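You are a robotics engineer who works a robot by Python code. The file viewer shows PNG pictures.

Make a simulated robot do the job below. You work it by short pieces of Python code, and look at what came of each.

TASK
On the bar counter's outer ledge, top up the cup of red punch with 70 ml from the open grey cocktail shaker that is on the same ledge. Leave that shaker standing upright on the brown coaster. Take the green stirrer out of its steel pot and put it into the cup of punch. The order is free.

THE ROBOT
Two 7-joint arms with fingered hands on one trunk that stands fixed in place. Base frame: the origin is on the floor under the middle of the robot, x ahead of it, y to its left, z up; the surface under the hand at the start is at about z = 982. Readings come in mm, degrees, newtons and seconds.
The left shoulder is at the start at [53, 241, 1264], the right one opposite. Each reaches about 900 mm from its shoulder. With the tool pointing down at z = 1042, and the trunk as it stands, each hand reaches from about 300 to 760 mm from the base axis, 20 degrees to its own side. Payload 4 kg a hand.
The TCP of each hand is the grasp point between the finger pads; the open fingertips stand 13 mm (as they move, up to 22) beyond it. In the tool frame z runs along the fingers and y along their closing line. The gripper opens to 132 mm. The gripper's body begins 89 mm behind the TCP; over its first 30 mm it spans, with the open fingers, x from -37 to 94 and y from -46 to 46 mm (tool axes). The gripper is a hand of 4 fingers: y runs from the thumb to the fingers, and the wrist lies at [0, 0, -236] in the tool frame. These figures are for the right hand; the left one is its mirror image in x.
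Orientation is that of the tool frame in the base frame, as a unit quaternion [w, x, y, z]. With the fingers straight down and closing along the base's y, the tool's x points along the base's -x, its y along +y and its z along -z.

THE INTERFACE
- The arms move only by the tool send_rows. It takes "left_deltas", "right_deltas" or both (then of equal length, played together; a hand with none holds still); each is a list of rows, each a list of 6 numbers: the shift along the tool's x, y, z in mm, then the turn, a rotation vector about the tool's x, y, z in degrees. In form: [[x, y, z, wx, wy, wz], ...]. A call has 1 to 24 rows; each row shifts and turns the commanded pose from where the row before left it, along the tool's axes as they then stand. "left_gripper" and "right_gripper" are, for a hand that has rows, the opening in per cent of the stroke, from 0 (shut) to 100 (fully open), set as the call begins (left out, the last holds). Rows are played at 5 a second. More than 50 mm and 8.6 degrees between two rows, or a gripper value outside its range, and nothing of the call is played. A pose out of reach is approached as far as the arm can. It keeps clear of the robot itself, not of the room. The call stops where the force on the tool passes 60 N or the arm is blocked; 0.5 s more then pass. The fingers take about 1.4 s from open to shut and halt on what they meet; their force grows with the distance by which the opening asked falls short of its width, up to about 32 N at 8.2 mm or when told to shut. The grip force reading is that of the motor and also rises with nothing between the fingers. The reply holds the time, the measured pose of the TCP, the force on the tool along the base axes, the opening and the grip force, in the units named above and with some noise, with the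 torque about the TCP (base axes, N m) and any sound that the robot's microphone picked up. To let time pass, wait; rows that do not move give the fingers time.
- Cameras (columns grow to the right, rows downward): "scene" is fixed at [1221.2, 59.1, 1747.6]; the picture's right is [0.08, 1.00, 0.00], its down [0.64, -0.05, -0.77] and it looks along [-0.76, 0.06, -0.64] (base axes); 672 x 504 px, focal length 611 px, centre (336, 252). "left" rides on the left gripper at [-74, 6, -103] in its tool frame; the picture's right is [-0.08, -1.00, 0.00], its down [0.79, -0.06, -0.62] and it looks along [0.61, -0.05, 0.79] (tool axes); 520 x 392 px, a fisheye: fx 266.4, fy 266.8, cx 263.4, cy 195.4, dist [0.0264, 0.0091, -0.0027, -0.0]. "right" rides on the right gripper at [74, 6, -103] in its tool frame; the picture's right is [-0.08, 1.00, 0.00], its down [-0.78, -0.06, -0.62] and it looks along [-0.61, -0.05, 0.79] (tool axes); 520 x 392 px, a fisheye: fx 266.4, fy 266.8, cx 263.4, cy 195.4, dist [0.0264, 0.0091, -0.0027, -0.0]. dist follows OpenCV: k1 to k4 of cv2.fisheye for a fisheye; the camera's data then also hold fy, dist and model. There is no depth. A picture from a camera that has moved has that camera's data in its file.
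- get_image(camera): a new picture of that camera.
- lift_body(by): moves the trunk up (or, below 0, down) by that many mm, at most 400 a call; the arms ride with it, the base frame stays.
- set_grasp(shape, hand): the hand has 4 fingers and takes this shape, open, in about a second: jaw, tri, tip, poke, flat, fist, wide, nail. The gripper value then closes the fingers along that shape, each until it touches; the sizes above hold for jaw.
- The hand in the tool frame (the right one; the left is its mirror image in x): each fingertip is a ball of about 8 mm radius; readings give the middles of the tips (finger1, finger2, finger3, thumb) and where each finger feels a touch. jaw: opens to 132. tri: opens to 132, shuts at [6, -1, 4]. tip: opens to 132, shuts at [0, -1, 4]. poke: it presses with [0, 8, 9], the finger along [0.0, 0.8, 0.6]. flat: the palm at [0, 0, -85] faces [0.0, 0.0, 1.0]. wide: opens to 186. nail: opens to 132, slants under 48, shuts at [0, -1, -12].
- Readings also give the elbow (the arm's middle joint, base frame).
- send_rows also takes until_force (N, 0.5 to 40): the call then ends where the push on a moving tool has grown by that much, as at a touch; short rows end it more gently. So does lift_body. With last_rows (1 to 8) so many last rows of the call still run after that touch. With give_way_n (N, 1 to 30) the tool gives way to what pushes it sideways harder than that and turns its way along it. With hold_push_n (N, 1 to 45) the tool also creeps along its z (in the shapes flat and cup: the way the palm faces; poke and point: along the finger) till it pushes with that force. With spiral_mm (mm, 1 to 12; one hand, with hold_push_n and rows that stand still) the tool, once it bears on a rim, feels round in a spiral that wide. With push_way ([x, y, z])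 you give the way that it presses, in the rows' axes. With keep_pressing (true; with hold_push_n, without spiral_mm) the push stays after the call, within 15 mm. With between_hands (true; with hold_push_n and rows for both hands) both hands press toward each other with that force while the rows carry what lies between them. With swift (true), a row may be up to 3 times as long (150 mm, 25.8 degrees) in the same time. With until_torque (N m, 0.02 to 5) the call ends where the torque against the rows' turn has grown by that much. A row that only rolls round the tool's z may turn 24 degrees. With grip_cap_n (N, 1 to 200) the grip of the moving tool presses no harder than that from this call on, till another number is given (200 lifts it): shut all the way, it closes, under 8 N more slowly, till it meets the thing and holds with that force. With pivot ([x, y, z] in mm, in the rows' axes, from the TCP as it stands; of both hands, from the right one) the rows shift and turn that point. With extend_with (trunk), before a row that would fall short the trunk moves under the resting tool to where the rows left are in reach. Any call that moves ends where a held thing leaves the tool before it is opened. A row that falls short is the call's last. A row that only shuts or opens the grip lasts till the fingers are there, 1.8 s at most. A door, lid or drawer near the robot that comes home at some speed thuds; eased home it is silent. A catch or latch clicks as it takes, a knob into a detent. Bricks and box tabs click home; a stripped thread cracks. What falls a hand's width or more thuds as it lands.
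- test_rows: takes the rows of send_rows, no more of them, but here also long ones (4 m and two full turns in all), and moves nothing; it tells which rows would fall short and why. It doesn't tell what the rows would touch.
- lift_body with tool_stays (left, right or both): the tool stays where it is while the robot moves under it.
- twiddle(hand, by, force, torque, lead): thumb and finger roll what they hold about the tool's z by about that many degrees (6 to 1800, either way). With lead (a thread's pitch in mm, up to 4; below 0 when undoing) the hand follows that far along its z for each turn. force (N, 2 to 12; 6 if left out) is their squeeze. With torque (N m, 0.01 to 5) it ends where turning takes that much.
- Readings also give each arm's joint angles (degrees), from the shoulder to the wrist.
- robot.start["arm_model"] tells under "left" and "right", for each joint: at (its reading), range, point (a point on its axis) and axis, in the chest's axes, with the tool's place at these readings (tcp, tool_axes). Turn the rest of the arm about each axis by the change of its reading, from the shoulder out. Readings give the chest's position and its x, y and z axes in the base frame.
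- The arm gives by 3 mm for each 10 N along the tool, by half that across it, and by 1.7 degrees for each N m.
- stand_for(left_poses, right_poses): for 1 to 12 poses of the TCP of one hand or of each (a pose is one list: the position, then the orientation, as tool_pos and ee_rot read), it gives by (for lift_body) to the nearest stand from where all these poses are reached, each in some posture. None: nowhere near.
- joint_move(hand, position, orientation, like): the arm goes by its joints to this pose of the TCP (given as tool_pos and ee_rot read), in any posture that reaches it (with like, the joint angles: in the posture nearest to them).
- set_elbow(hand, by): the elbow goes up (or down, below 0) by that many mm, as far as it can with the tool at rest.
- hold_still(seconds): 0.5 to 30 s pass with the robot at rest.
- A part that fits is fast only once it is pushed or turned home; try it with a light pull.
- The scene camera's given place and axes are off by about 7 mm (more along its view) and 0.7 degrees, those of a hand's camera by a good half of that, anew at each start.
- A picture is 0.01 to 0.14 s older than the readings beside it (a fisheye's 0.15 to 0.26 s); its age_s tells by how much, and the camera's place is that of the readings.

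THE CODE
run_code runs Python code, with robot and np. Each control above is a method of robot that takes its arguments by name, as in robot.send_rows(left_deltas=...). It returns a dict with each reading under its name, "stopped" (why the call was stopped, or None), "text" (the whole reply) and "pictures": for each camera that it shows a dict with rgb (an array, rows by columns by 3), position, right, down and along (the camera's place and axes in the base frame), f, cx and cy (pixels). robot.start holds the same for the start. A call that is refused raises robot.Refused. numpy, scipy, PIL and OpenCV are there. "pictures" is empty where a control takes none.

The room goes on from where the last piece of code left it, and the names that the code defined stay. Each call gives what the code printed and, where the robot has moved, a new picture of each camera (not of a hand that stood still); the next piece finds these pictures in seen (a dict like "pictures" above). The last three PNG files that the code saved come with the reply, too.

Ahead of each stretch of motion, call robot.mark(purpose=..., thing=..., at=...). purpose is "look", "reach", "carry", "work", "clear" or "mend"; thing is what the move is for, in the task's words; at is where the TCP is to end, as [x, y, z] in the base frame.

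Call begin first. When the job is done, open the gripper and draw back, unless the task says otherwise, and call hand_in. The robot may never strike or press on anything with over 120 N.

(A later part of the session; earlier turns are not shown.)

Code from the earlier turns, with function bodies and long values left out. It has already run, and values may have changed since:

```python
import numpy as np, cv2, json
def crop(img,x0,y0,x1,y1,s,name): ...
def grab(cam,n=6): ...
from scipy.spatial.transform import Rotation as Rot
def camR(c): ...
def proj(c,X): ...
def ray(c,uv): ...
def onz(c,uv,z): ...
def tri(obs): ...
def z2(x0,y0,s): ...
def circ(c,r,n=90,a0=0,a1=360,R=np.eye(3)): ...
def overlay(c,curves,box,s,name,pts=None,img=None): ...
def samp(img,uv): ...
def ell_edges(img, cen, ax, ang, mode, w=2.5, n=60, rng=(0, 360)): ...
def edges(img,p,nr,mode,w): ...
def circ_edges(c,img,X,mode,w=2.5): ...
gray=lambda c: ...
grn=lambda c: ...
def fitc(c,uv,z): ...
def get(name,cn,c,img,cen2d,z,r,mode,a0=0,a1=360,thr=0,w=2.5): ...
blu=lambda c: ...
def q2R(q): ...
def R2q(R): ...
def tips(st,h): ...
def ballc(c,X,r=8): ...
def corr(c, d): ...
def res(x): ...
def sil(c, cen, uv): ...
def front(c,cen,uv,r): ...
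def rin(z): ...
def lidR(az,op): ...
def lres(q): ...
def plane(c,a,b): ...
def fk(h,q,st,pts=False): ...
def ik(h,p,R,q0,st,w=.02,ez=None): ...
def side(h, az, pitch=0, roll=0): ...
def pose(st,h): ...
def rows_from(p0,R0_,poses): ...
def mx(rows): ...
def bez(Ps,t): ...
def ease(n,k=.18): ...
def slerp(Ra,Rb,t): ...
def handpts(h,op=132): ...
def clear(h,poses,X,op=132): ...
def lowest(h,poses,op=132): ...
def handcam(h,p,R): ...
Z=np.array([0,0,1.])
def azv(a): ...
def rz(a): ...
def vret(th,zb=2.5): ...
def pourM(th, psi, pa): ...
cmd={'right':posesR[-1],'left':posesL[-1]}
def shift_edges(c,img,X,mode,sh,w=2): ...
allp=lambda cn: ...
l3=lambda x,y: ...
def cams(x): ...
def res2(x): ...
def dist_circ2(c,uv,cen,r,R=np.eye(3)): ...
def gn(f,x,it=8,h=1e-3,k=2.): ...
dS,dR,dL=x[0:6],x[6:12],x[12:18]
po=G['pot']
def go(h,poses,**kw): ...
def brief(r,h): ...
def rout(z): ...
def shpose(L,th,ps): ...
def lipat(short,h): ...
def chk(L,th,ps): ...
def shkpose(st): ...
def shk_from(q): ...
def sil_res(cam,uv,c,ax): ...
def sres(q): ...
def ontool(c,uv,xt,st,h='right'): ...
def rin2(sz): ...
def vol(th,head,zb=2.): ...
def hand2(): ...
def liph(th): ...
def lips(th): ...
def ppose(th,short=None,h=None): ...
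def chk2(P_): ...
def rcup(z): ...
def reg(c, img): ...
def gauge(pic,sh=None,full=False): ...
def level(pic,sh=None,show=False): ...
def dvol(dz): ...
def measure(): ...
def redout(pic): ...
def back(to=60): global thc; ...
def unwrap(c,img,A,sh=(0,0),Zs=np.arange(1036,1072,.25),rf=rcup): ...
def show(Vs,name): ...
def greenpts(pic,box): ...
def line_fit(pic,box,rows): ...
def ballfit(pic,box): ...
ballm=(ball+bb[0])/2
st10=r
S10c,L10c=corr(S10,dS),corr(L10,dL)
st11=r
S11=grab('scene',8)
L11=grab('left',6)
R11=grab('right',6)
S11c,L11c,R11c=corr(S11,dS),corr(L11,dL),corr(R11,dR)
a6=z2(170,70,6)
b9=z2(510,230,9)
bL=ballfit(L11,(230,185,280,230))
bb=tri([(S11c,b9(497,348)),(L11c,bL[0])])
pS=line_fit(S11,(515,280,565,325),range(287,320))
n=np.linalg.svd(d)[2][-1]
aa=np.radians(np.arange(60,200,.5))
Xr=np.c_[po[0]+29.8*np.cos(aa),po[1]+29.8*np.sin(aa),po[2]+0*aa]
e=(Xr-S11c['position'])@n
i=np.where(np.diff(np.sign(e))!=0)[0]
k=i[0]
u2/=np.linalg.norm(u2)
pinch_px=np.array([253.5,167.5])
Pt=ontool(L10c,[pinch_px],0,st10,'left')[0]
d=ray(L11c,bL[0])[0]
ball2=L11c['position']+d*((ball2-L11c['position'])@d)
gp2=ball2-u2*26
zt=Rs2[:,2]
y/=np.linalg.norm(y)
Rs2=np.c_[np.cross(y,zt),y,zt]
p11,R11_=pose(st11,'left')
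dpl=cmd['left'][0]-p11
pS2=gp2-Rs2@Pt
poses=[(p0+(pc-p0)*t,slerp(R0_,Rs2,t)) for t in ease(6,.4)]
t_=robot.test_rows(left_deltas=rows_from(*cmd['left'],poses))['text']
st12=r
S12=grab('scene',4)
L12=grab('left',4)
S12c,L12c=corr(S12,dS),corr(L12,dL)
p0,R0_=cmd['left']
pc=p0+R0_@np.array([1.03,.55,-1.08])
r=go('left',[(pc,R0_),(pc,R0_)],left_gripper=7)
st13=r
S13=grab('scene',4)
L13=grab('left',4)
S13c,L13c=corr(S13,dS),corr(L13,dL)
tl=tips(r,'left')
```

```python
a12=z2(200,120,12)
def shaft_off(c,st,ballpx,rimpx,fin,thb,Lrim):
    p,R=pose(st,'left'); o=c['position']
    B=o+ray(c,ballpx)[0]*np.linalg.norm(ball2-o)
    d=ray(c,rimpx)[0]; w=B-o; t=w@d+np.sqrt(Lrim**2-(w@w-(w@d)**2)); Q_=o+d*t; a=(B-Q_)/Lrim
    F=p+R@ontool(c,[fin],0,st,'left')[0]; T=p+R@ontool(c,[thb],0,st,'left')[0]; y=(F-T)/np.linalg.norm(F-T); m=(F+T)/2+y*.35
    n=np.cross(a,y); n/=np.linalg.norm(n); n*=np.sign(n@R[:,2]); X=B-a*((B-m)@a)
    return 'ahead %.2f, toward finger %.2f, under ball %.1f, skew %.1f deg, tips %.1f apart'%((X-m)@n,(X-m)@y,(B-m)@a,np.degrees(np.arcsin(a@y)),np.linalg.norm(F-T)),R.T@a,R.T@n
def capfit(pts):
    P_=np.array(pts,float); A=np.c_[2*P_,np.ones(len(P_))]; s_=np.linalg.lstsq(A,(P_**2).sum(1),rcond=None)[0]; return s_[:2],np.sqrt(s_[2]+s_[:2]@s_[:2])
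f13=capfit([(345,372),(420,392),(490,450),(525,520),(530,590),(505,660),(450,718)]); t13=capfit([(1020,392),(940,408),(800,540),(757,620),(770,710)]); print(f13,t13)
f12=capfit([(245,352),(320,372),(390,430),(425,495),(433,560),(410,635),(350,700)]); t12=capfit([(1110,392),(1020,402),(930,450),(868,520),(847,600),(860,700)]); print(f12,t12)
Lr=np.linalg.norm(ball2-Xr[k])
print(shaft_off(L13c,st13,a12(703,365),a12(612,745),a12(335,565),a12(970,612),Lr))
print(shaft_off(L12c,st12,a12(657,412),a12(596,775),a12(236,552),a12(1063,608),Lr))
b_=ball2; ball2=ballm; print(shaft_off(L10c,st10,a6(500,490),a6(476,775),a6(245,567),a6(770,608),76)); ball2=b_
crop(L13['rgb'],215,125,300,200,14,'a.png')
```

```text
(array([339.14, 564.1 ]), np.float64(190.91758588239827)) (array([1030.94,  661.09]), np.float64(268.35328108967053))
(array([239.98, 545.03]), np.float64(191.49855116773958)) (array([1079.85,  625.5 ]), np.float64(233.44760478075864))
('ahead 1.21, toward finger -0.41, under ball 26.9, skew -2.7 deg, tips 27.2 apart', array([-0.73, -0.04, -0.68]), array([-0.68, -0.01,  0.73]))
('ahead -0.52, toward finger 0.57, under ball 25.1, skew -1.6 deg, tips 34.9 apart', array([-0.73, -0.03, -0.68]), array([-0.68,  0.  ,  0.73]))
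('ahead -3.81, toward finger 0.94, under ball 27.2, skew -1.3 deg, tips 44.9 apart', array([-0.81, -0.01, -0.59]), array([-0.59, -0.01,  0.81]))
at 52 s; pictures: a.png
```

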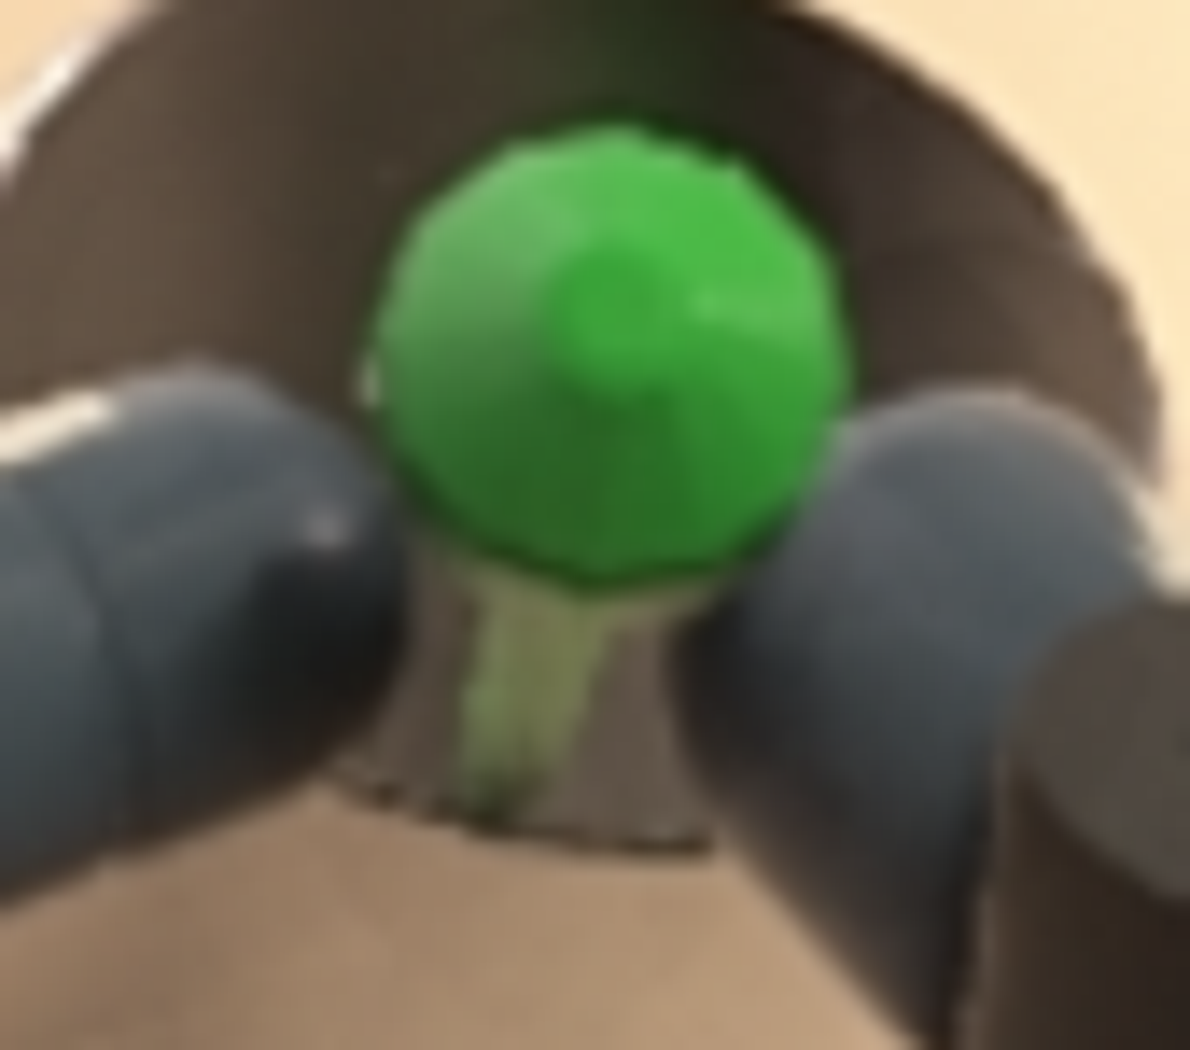

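```python
p0,R0_=cmd['left']; pc=p0+R0_@np.array([-.68,-.3,.73])
r=go('left',[(pc,R0_)]); brief(r,'left'); st14=r
L14=grab('left',3); crop(L14['rgb'],200,120,310,210,12,'a.png'); b13=ballfit(L13,(235,128,282,170))[0]; b14=ballfit(L14,(235,128,282,170))[0]; print(b13,b14)
ahead=1.21-(b14[1]-b13[1])*.42; print('ahead',ahead)
if abs(ahead)<1.3:
    r=robot.send_rows(left_deltas=[[0]*6],left_gripper=2.4,grip_cap_n=4); brief(r,'left'); print(r.get('left_touch'),r['left_fingertips']); st15=r
    L15=grab('left',3); crop(L15['rgb'],200,120,310,210,12,'b.png'); print(ballfit(L15,(225,118,292,200)))
```

```text
t 52.3 stopped None pos [559.5, 452.5, 1122.4] F [-1.0, -0.4, -0.8] M [-0.01, -0.02, -0.03] open 10.1 grip 0.0
  err [-0.2 -0.7  0.6] [-0.38  0.32 -0.13]
[258.89 150.21] [258.95 150.51]
ahead 1.083744939271254
t 53.4 stopped None pos [559.5, 452.5, 1122.4] F [-0.5, -0.1, -0.1] M [0.01, 0.02, -0.02] open 5.8 grip 3.0
  err [-0.2 -0.7  0.6] [-0.38  0.32 -0.13]
[None, [-2.8, 2.2, 5.7], None, [-3.3, -2.9, 5.0]] [[-22.9, 97.7, -7.6], [-0.6, 7.8, 3.3], [23.3, 97.2, -8.0], [-0.3, -10.2, 3.6]]
(array([257.1 , 148.82]), np.float64(17.66192765414112))
at 53 s; pictures: scene, left, a.png, b.png
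```

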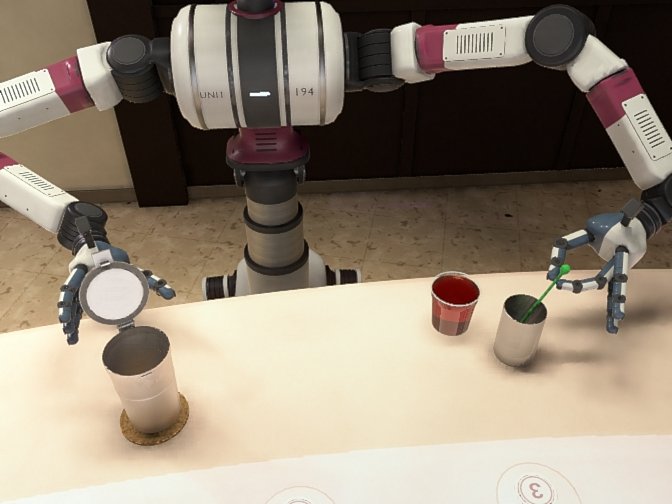

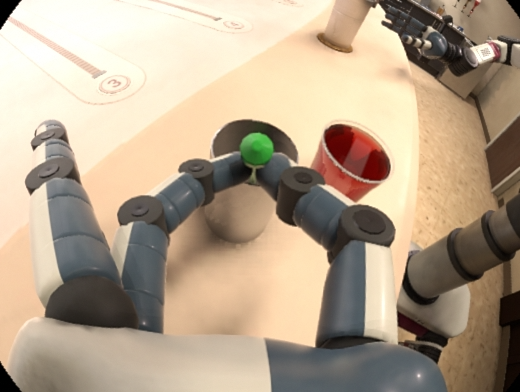

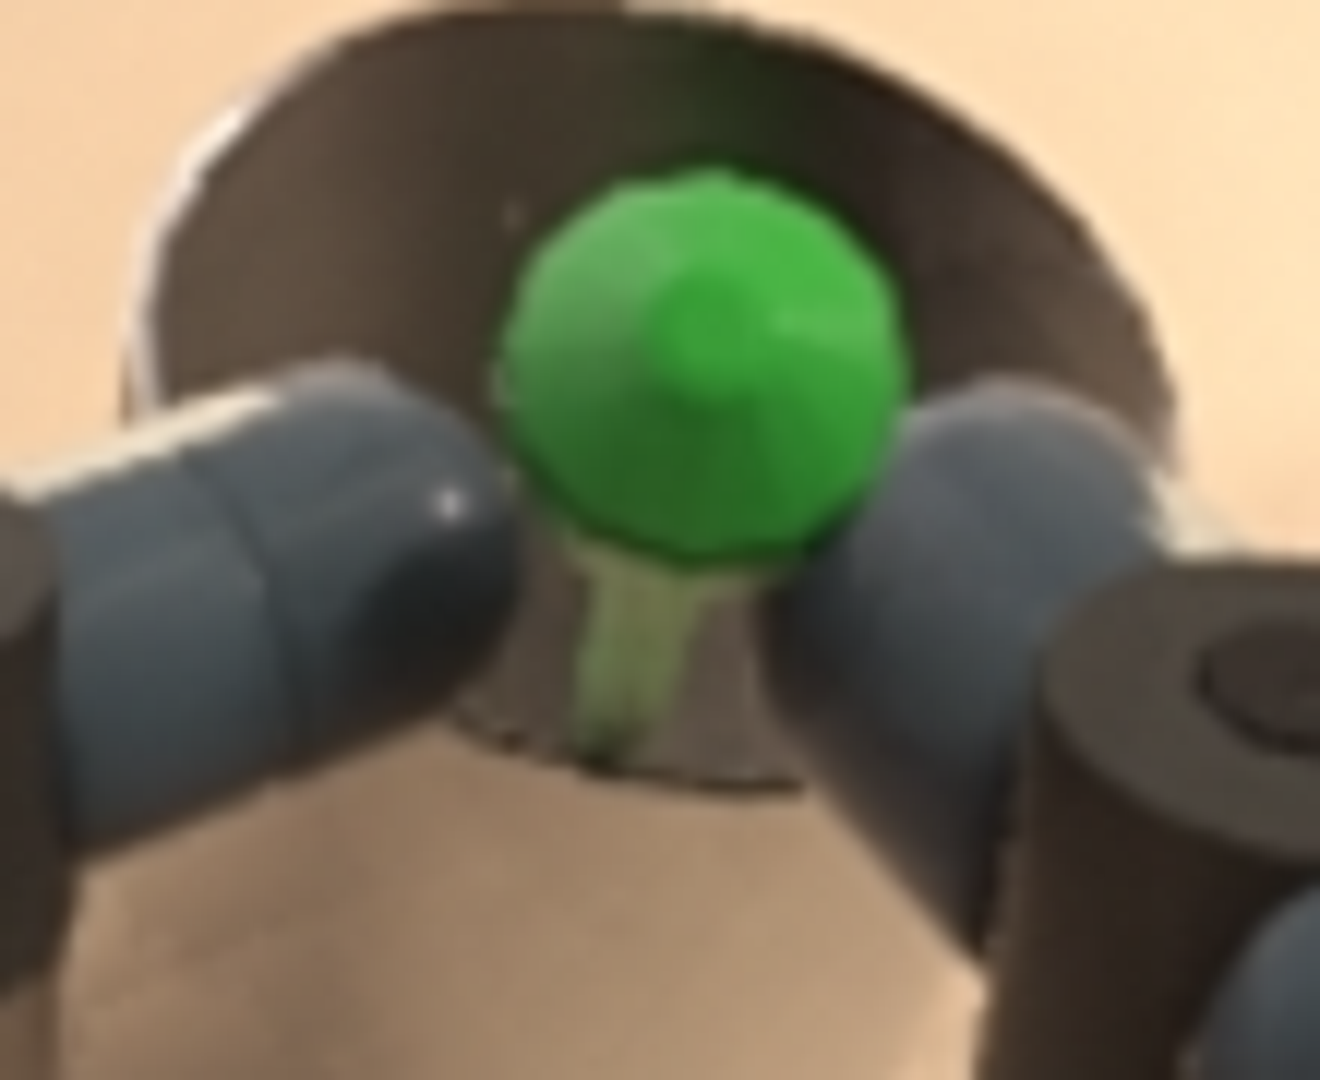

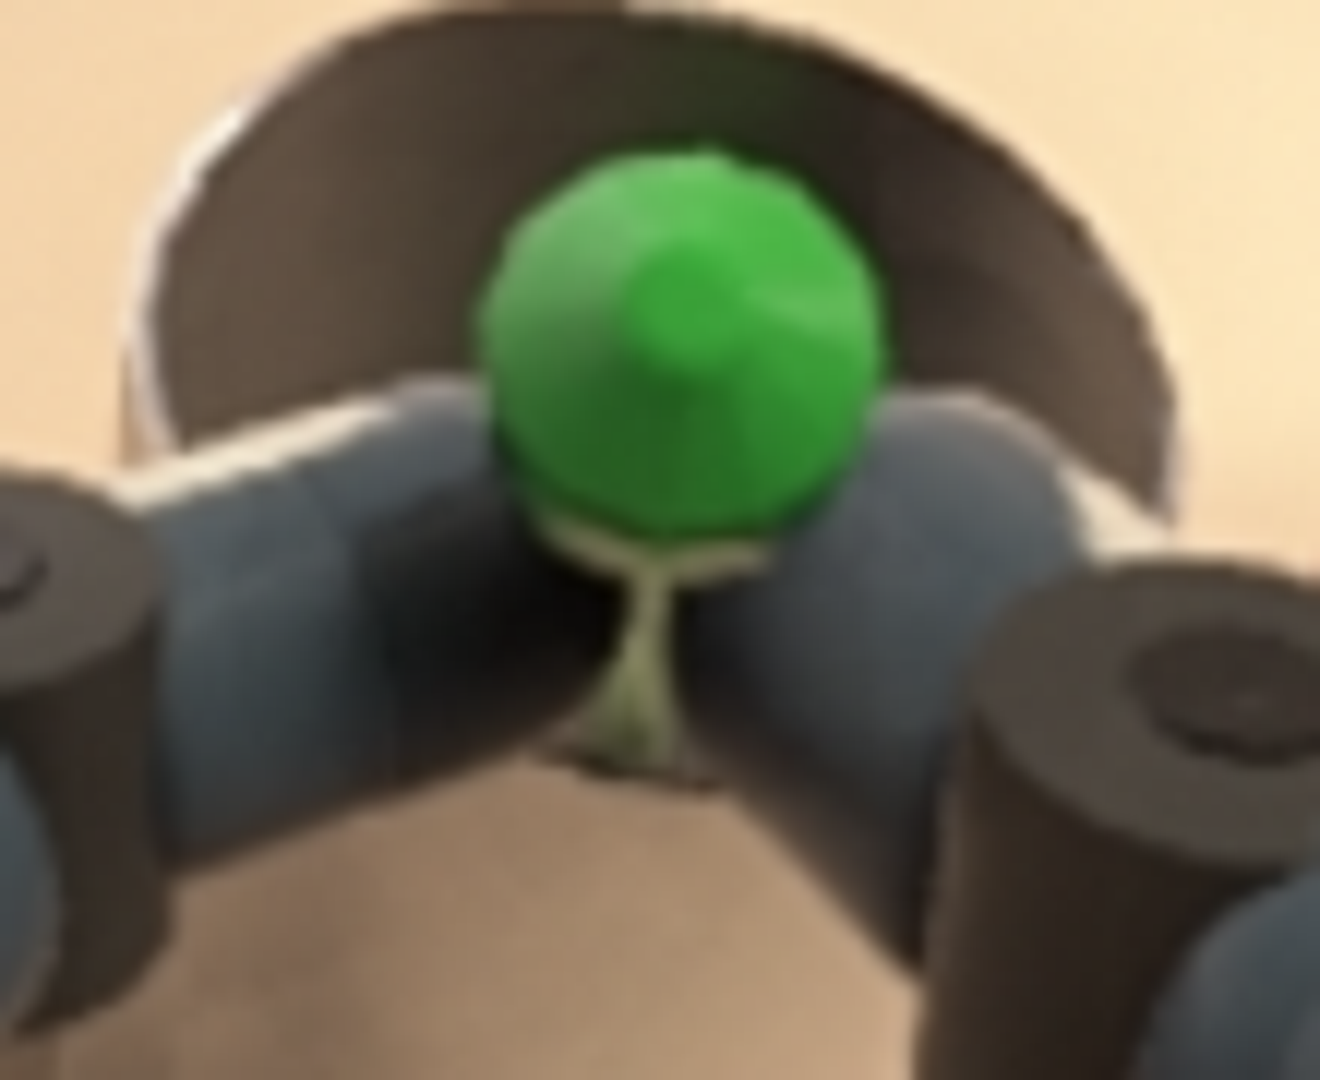

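```python
print(ballfit(grab('left',4),(225,118,292,172)))
r=robot.hold_still(seconds=2); print(r['t'],r.get('left_touch'),r['left_fingertips'],r['left_opening'],r['left_gripper_force'],r['left_mean force']); st16=r
L16=grab('left',4); print(ballfit(L16,(225,118,292,172))); S16=grab('scene',4); crop(S16['rgb'],500,230,620,330,9,'a.png')
```

```text
(array([257.1 , 148.84]), np.float64(17.670936544119517))
55.4 None [[-23.0, 89.7, -3.1], [0.5, 7.7, 4.6], [22.8, 90.0, -3.3], [-0.3, -10.2, 3.6]] 3.3 0.1 [-0.12, -0.15, -0.01]
(array([257.02, 147.28]), np.float64(17.652914166616544))
at 56 s; pictures: scene, a.png
```

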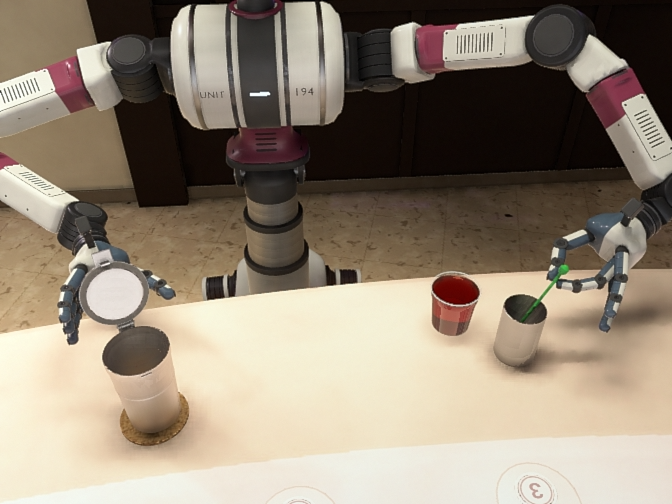

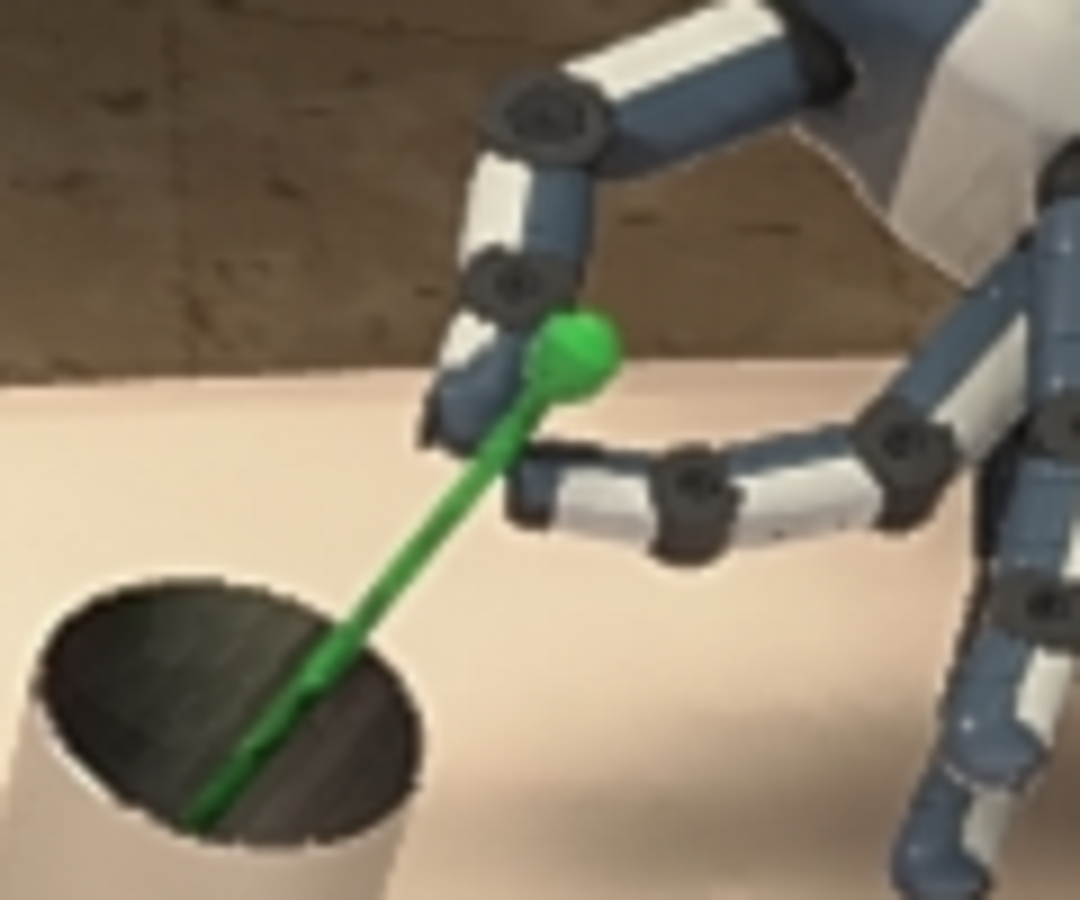

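```python
p0,R0_=cmd['left']; nn=np.array([-.68,0,.73]); pc=p0+R0_@(nn*3.0+[0,-.2,0])
r=go('left',[(p0+(pc-p0)*.3,R0_),(pc,R0_),(pc,R0_)],left_gripper=8); brief(r,'left'); print(r['left_fingertips']); st17=r
L17=grab('left',3); crop(L17['rgb'],200,120,310,210,12,'a.png'); b17=ballfit(L17,(230,128,287,176))[0]; print(b14,b17,(b17[1]-b14[1])*.42)
S17=grab('scene',4); crop(S17['rgb'],500,230,620,330,9,'b.png')
```

```text
t 56.7 stopped None pos [561.0, 449.2, 1124.2] F [0.8, 0.1, 0.3] M [0.04, 0.02, 0.0] open 9.2 grip 0.1
  err [-0.  -1.6  1.1] [-0.4   0.23  0.05]
[[-23.5, 102.8, -12.1], [-0.1, 13.8, 5.7], [22.4, 101.9, -12.4], [-0.6, -14.7, 4.0]]
[258.95 150.51] [254.41 154.11] 1.5127432414783868
at 57 s; pictures: scene, left, a.png, b.png
```

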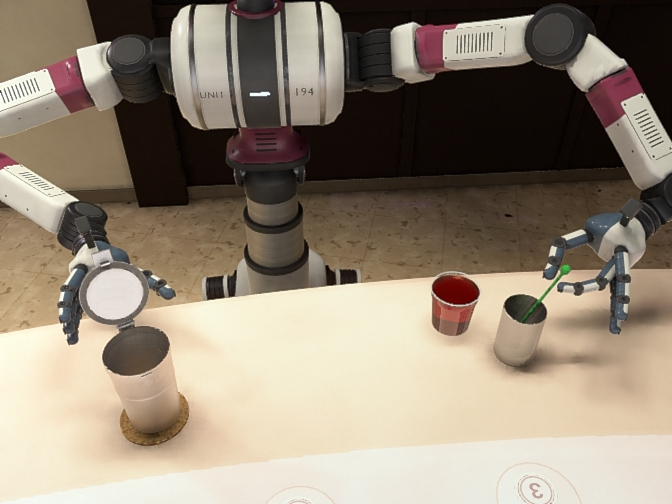

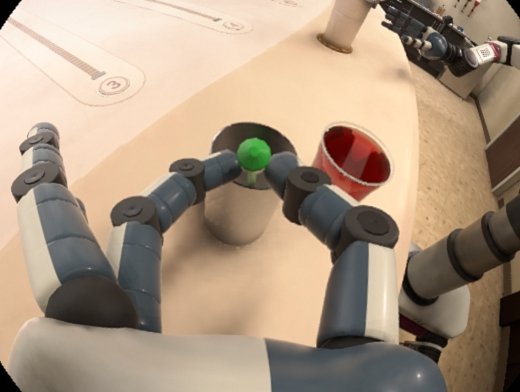

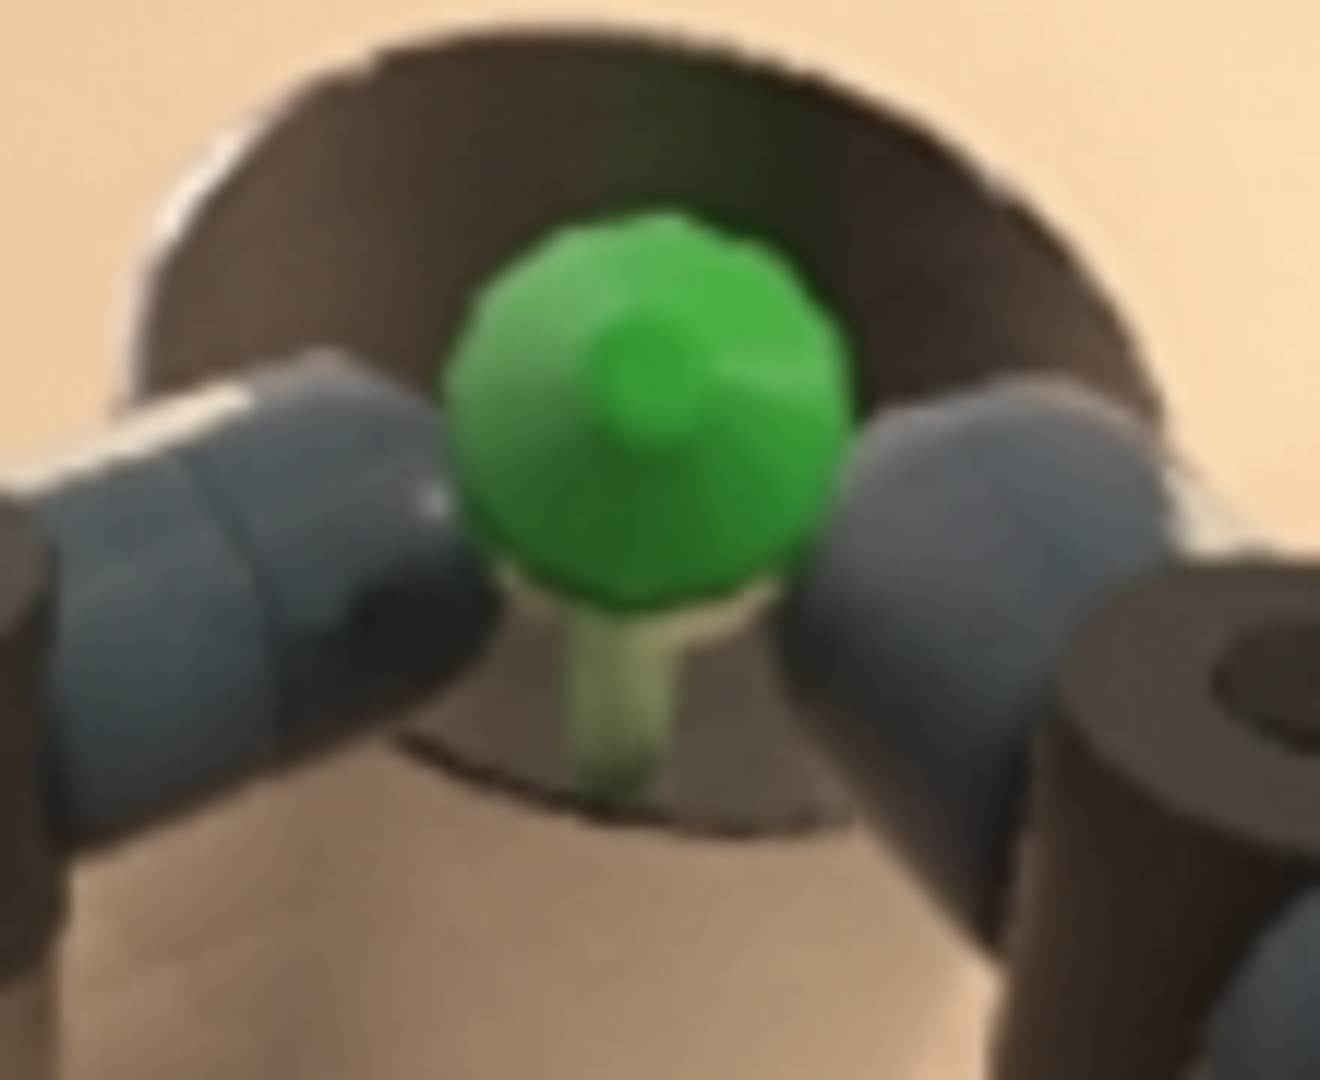

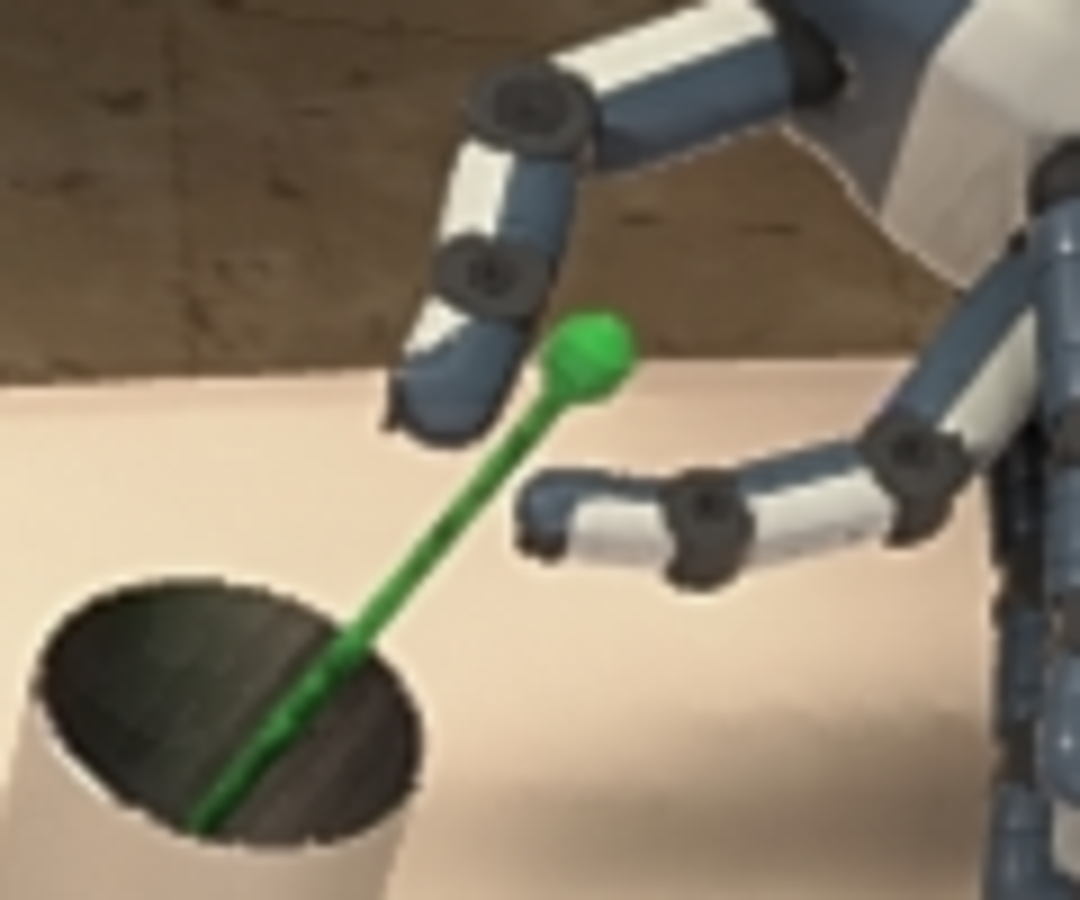

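```python
r=robot.send_rows(left_deltas=[[0]*6],left_gripper=2.0,grip_cap_n=4); brief(r,'left'); print(r.get('left_touch'),r['left_fingertips'])
L18=grab('left',2); print(ballfit(L18,(225,125,292,180)))
r=robot.hold_still(seconds=1.5); print(r['t'],r.get('left_touch'),r['left_fingertips'],r['left_opening'],r['left_gripper_force']); st19=r
L19=grab('left',3); print(ballfit(L19,(225,125,292,180))); crop(L19['rgb'],200,120,310,210,12,'a.png')
```

```text
t 57.8 stopped None pos [561.0, 449.2, 1124.1] F [-0.1, 0.1, 0.2] M [0.01, -0.02, 0.0] open 5.3 grip 4.2
  err [-0.  -1.6  1. ] [-0.38  0.32 -0.13]
[None, [1.3, 2.0, 4.6], None, [-1.3, -3.1, 3.4]] [[-24.1, 93.0, -5.1], [0.0, 8.5, 4.6], [23.5, 93.4, -5.0], [0.3, -10.9, 2.4]]
(array([255.43, 155.25]), np.float64(17.974552413802897))
59.3 [None, [0.5, 2.1, 5.1], None, [-0.7, -4.0, 4.9]] [[-23.4, 87.3, -1.1], [0.0, 8.5, 4.6], [22.7, 88.4, -1.2], [0.1, -9.8, 3.5]] 5.3 3.9
(array([255.12, 155.45]), np.float64(18.0540666735282))
at 59 s; pictures: scene, left, a.png
```

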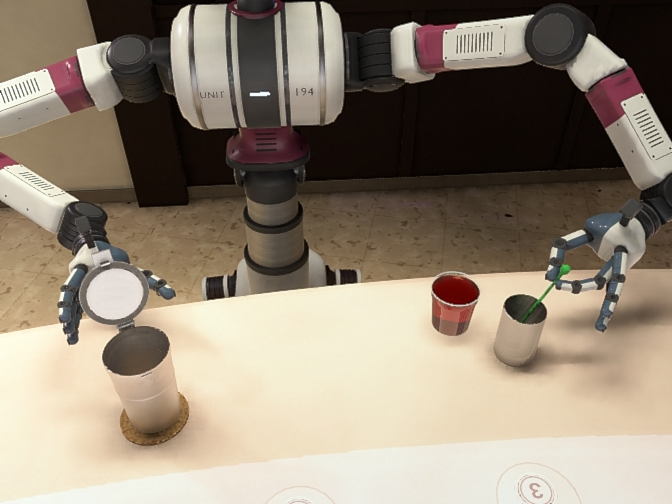

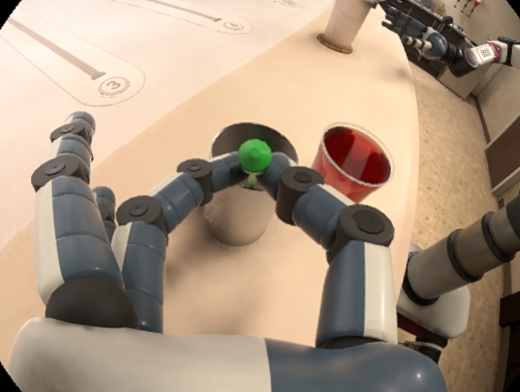

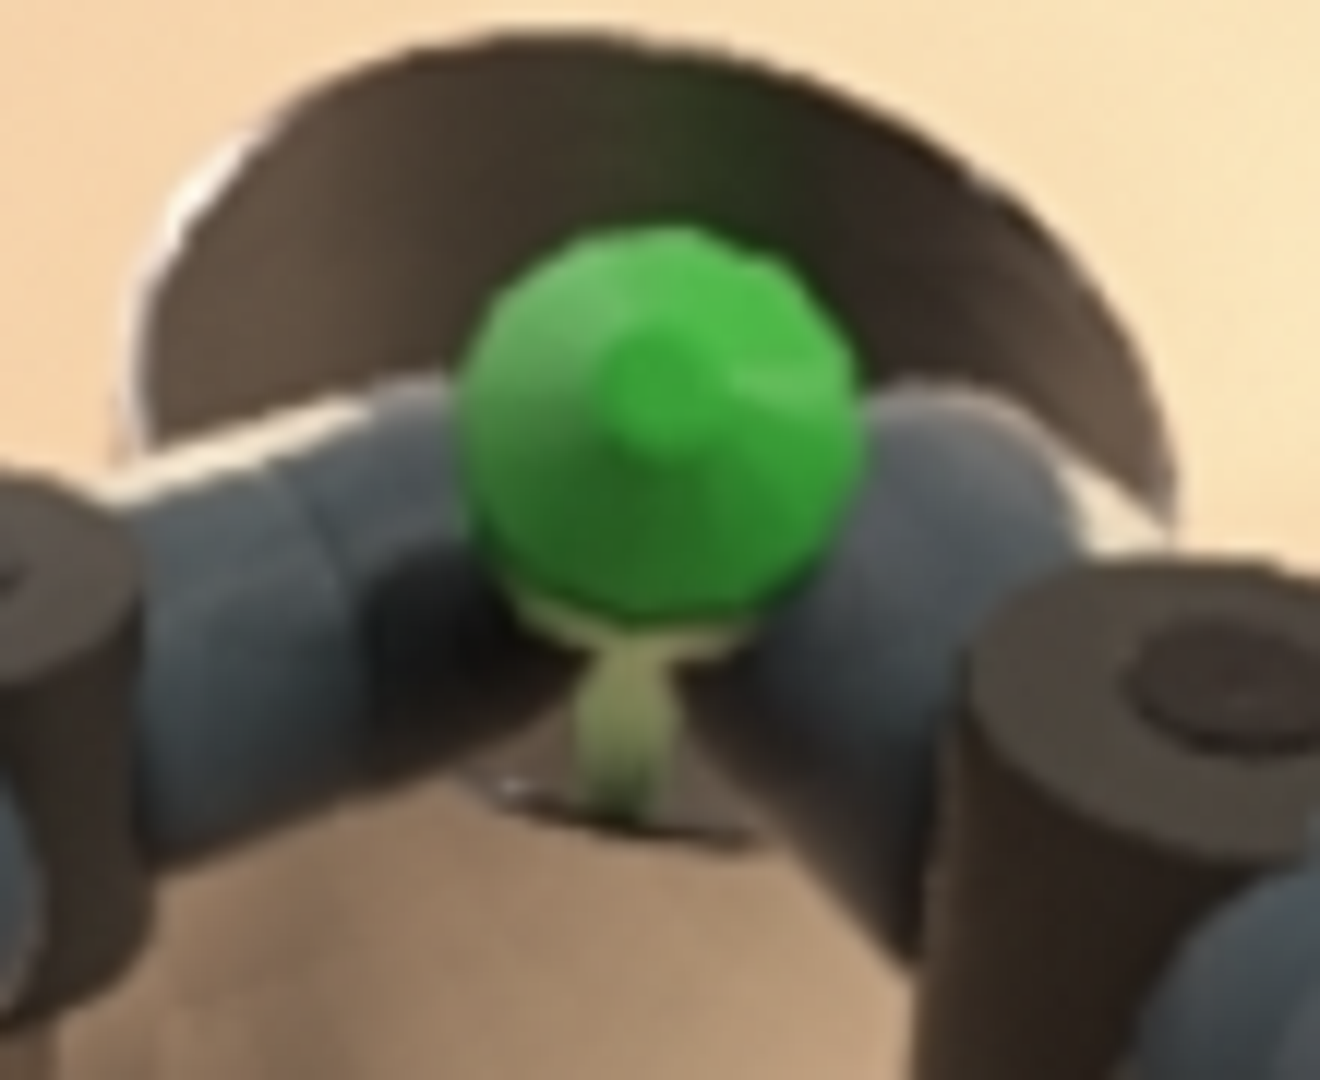

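```python
p19,R19=pose(st19,'left'); dpl=cmd['left'][0]-p19; Rc=cmd['left'][1]
pin_t=np.array([0,-.8,4.5]); u_t=np.array([-.735,-.015,-.678]); u_t/=np.linalg.norm(u_t); u0=Rc@u_t; Lf=149.
pin0=p19+R19@pin_t; foot0=pin0-u0*Lf; print(u0,foot0)
def lean(az_,l): return azv(az_)*np.sin(np.radians(l))+Z*np.cos(np.radians(l))
def align(a,b):
    v=np.cross(a,b); s_=np.linalg.norm(v); return np.eye(3) if s_<1e-9 else Rot.from_rotvec(v/s_*np.arctan2(s_,a@b)).as_matrix()
def spose(foot,R): return (foot+(R@u_t)*Lf-R@pin_t+dpl,R)
az0=np.degrees(np.arctan2(u0[1],u0[0])); print(az0,np.degrees(np.arccos(u0[2])))
Rtop=rz(12)@align(u0,lean(az0,19))@Rc; ftop=np.array([po[0]-6,po[1]+12,1104.])
poses=[]
for t in ease(12,.3):
    R=slerp(Rc,Rtop,min(1,t*1.6)); f=bez([foot0,foot0+[0,7,22],ftop+[3,-8,-45],ftop],t); poses.append(spose(f,R)); u=R@u_t
    x_=f+u*(po[2]-f[2])/u[2]; print(f.round(),'foot r',np.linalg.norm((f-po[:3])[:2]).round(1),'r at rim',np.linalg.norm((x_-po[:3])[:2]).round(1),poses[-1][0].round())
x_=foot0+u0*(po[2]-foot0[2])/u0[2]; print('start r at rim',np.linalg.norm((x_-po[:3])[:2]))
t_=robot.test_rows(left_deltas=rows_from(*cmd['left'],poses))['text']; print(t_[:200]); assert t_.startswith('every')
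robot.mark(purpose='carry',thing='green stirrer out of its steel pot',at=[float(v) for v in poses[-1][0]])
r=go('left',poses); brief(r,'left'); print(r.get('left_touch'),r['left_fingertips'],r['left_joint angles']); st20=r
L20=grab('left',3);S20=grab('scene',6);R20=grab('right',4); S20c,L20c,R20c=corr(S20,dS),corr(L20,dL),corr(R20,dR)
print(ballfit(L20,(225,125,292,180)))
p20,R20_=pose(r,'left'); line=p20+R20_@pin_t-np.outer(np.linspace(-27,Lf,30),R20_@u_t)
overlay(S20c,[line],(490,180,630,340),7,'a.png'); crop(L20['rgb'],200,120,310,230,9,'b.png')
```

```text
[-0.1   0.42  0.9 ] [576.45 382.36 988.39]
102.85413794345706 25.52688200942776
[576. 383. 990.] foot r 16.7 r at rim 29.6 [ 561.  451. 1125.]
[576. 384. 993.] foot r 15.6 r at rim 28.2 [ 560.  450. 1129.]
[ 576.  386. 1000.] foot r 13.6 r at rim 25.7 [ 559.  450. 1136.]
[ 576.  389. 1011.] foot r 10.6 r at rim 22.4 [ 558.  450. 1149.]
[ 576.  393. 1024.] foot r 7.3 r at rim 19.1 [ 556.  450. 1163.]
[ 576.  396. 1038.] foot r 4.5 r at rim 16.0 [ 555.  450. 1178.]
[ 576.  400. 1053.] foot r 4.0 r at rim 13.2 [ 554.  450. 1194.]
[ 576.  404. 1068.] foot r 6.3 r at rim 11.1 [ 553.  453. 1210.]
[ 575.  407. 1084.] foot r 9.4 r at rim 9.0 [ 553.  457. 1225.]
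[ 574.  409. 1095.] foot r 11.7 r at rim 7.4 [ 552.  459. 1237.]
[ 574.  411. 1102.] foot r 13.0 r at rim 6.3 [ 552.  460. 1243.]
[ 574.  411. 1104.] foot r 13.4 r at rim 6.0 [ 551.  460. 1246.]
start r at rim 30.137395022014502
every row is in reach
left fingertips at the last pose, as now bent (base frame): [[625.0, 512.0, 1257.0], [561.0, 462.0, 1243.0], [608.0, 523.0, 1215.0], [547.0, 450.0, 1246.0]]
t 62.0 stopped None pos [551.7, 460.2, 1247.4] F [-1.0, 0.6, 0.7] M [-0.03, -0.04, -0.01] open 5.2 grip 4.5
  err [ 0.2 -0.3  1.8] [-0.08  0.34 -0.28]
[None, [-0.9, 2.7, 4.8], None, [-1.3, -2.9, 4.4]] [[-23.4, 87.3, -1.1], [0.0, 8.5, 4.6], [22.7, 88.4, -1.2], [0.1, -9.8, 3.5]] [158.3, 42.1, -25.3, 81.8, 45.3, -69.8, -17.6]
(array([253.89, 154.35]), np.float64(16.74607445725474))
at 62 s; pictures: scene, left, a.png, b.png
```

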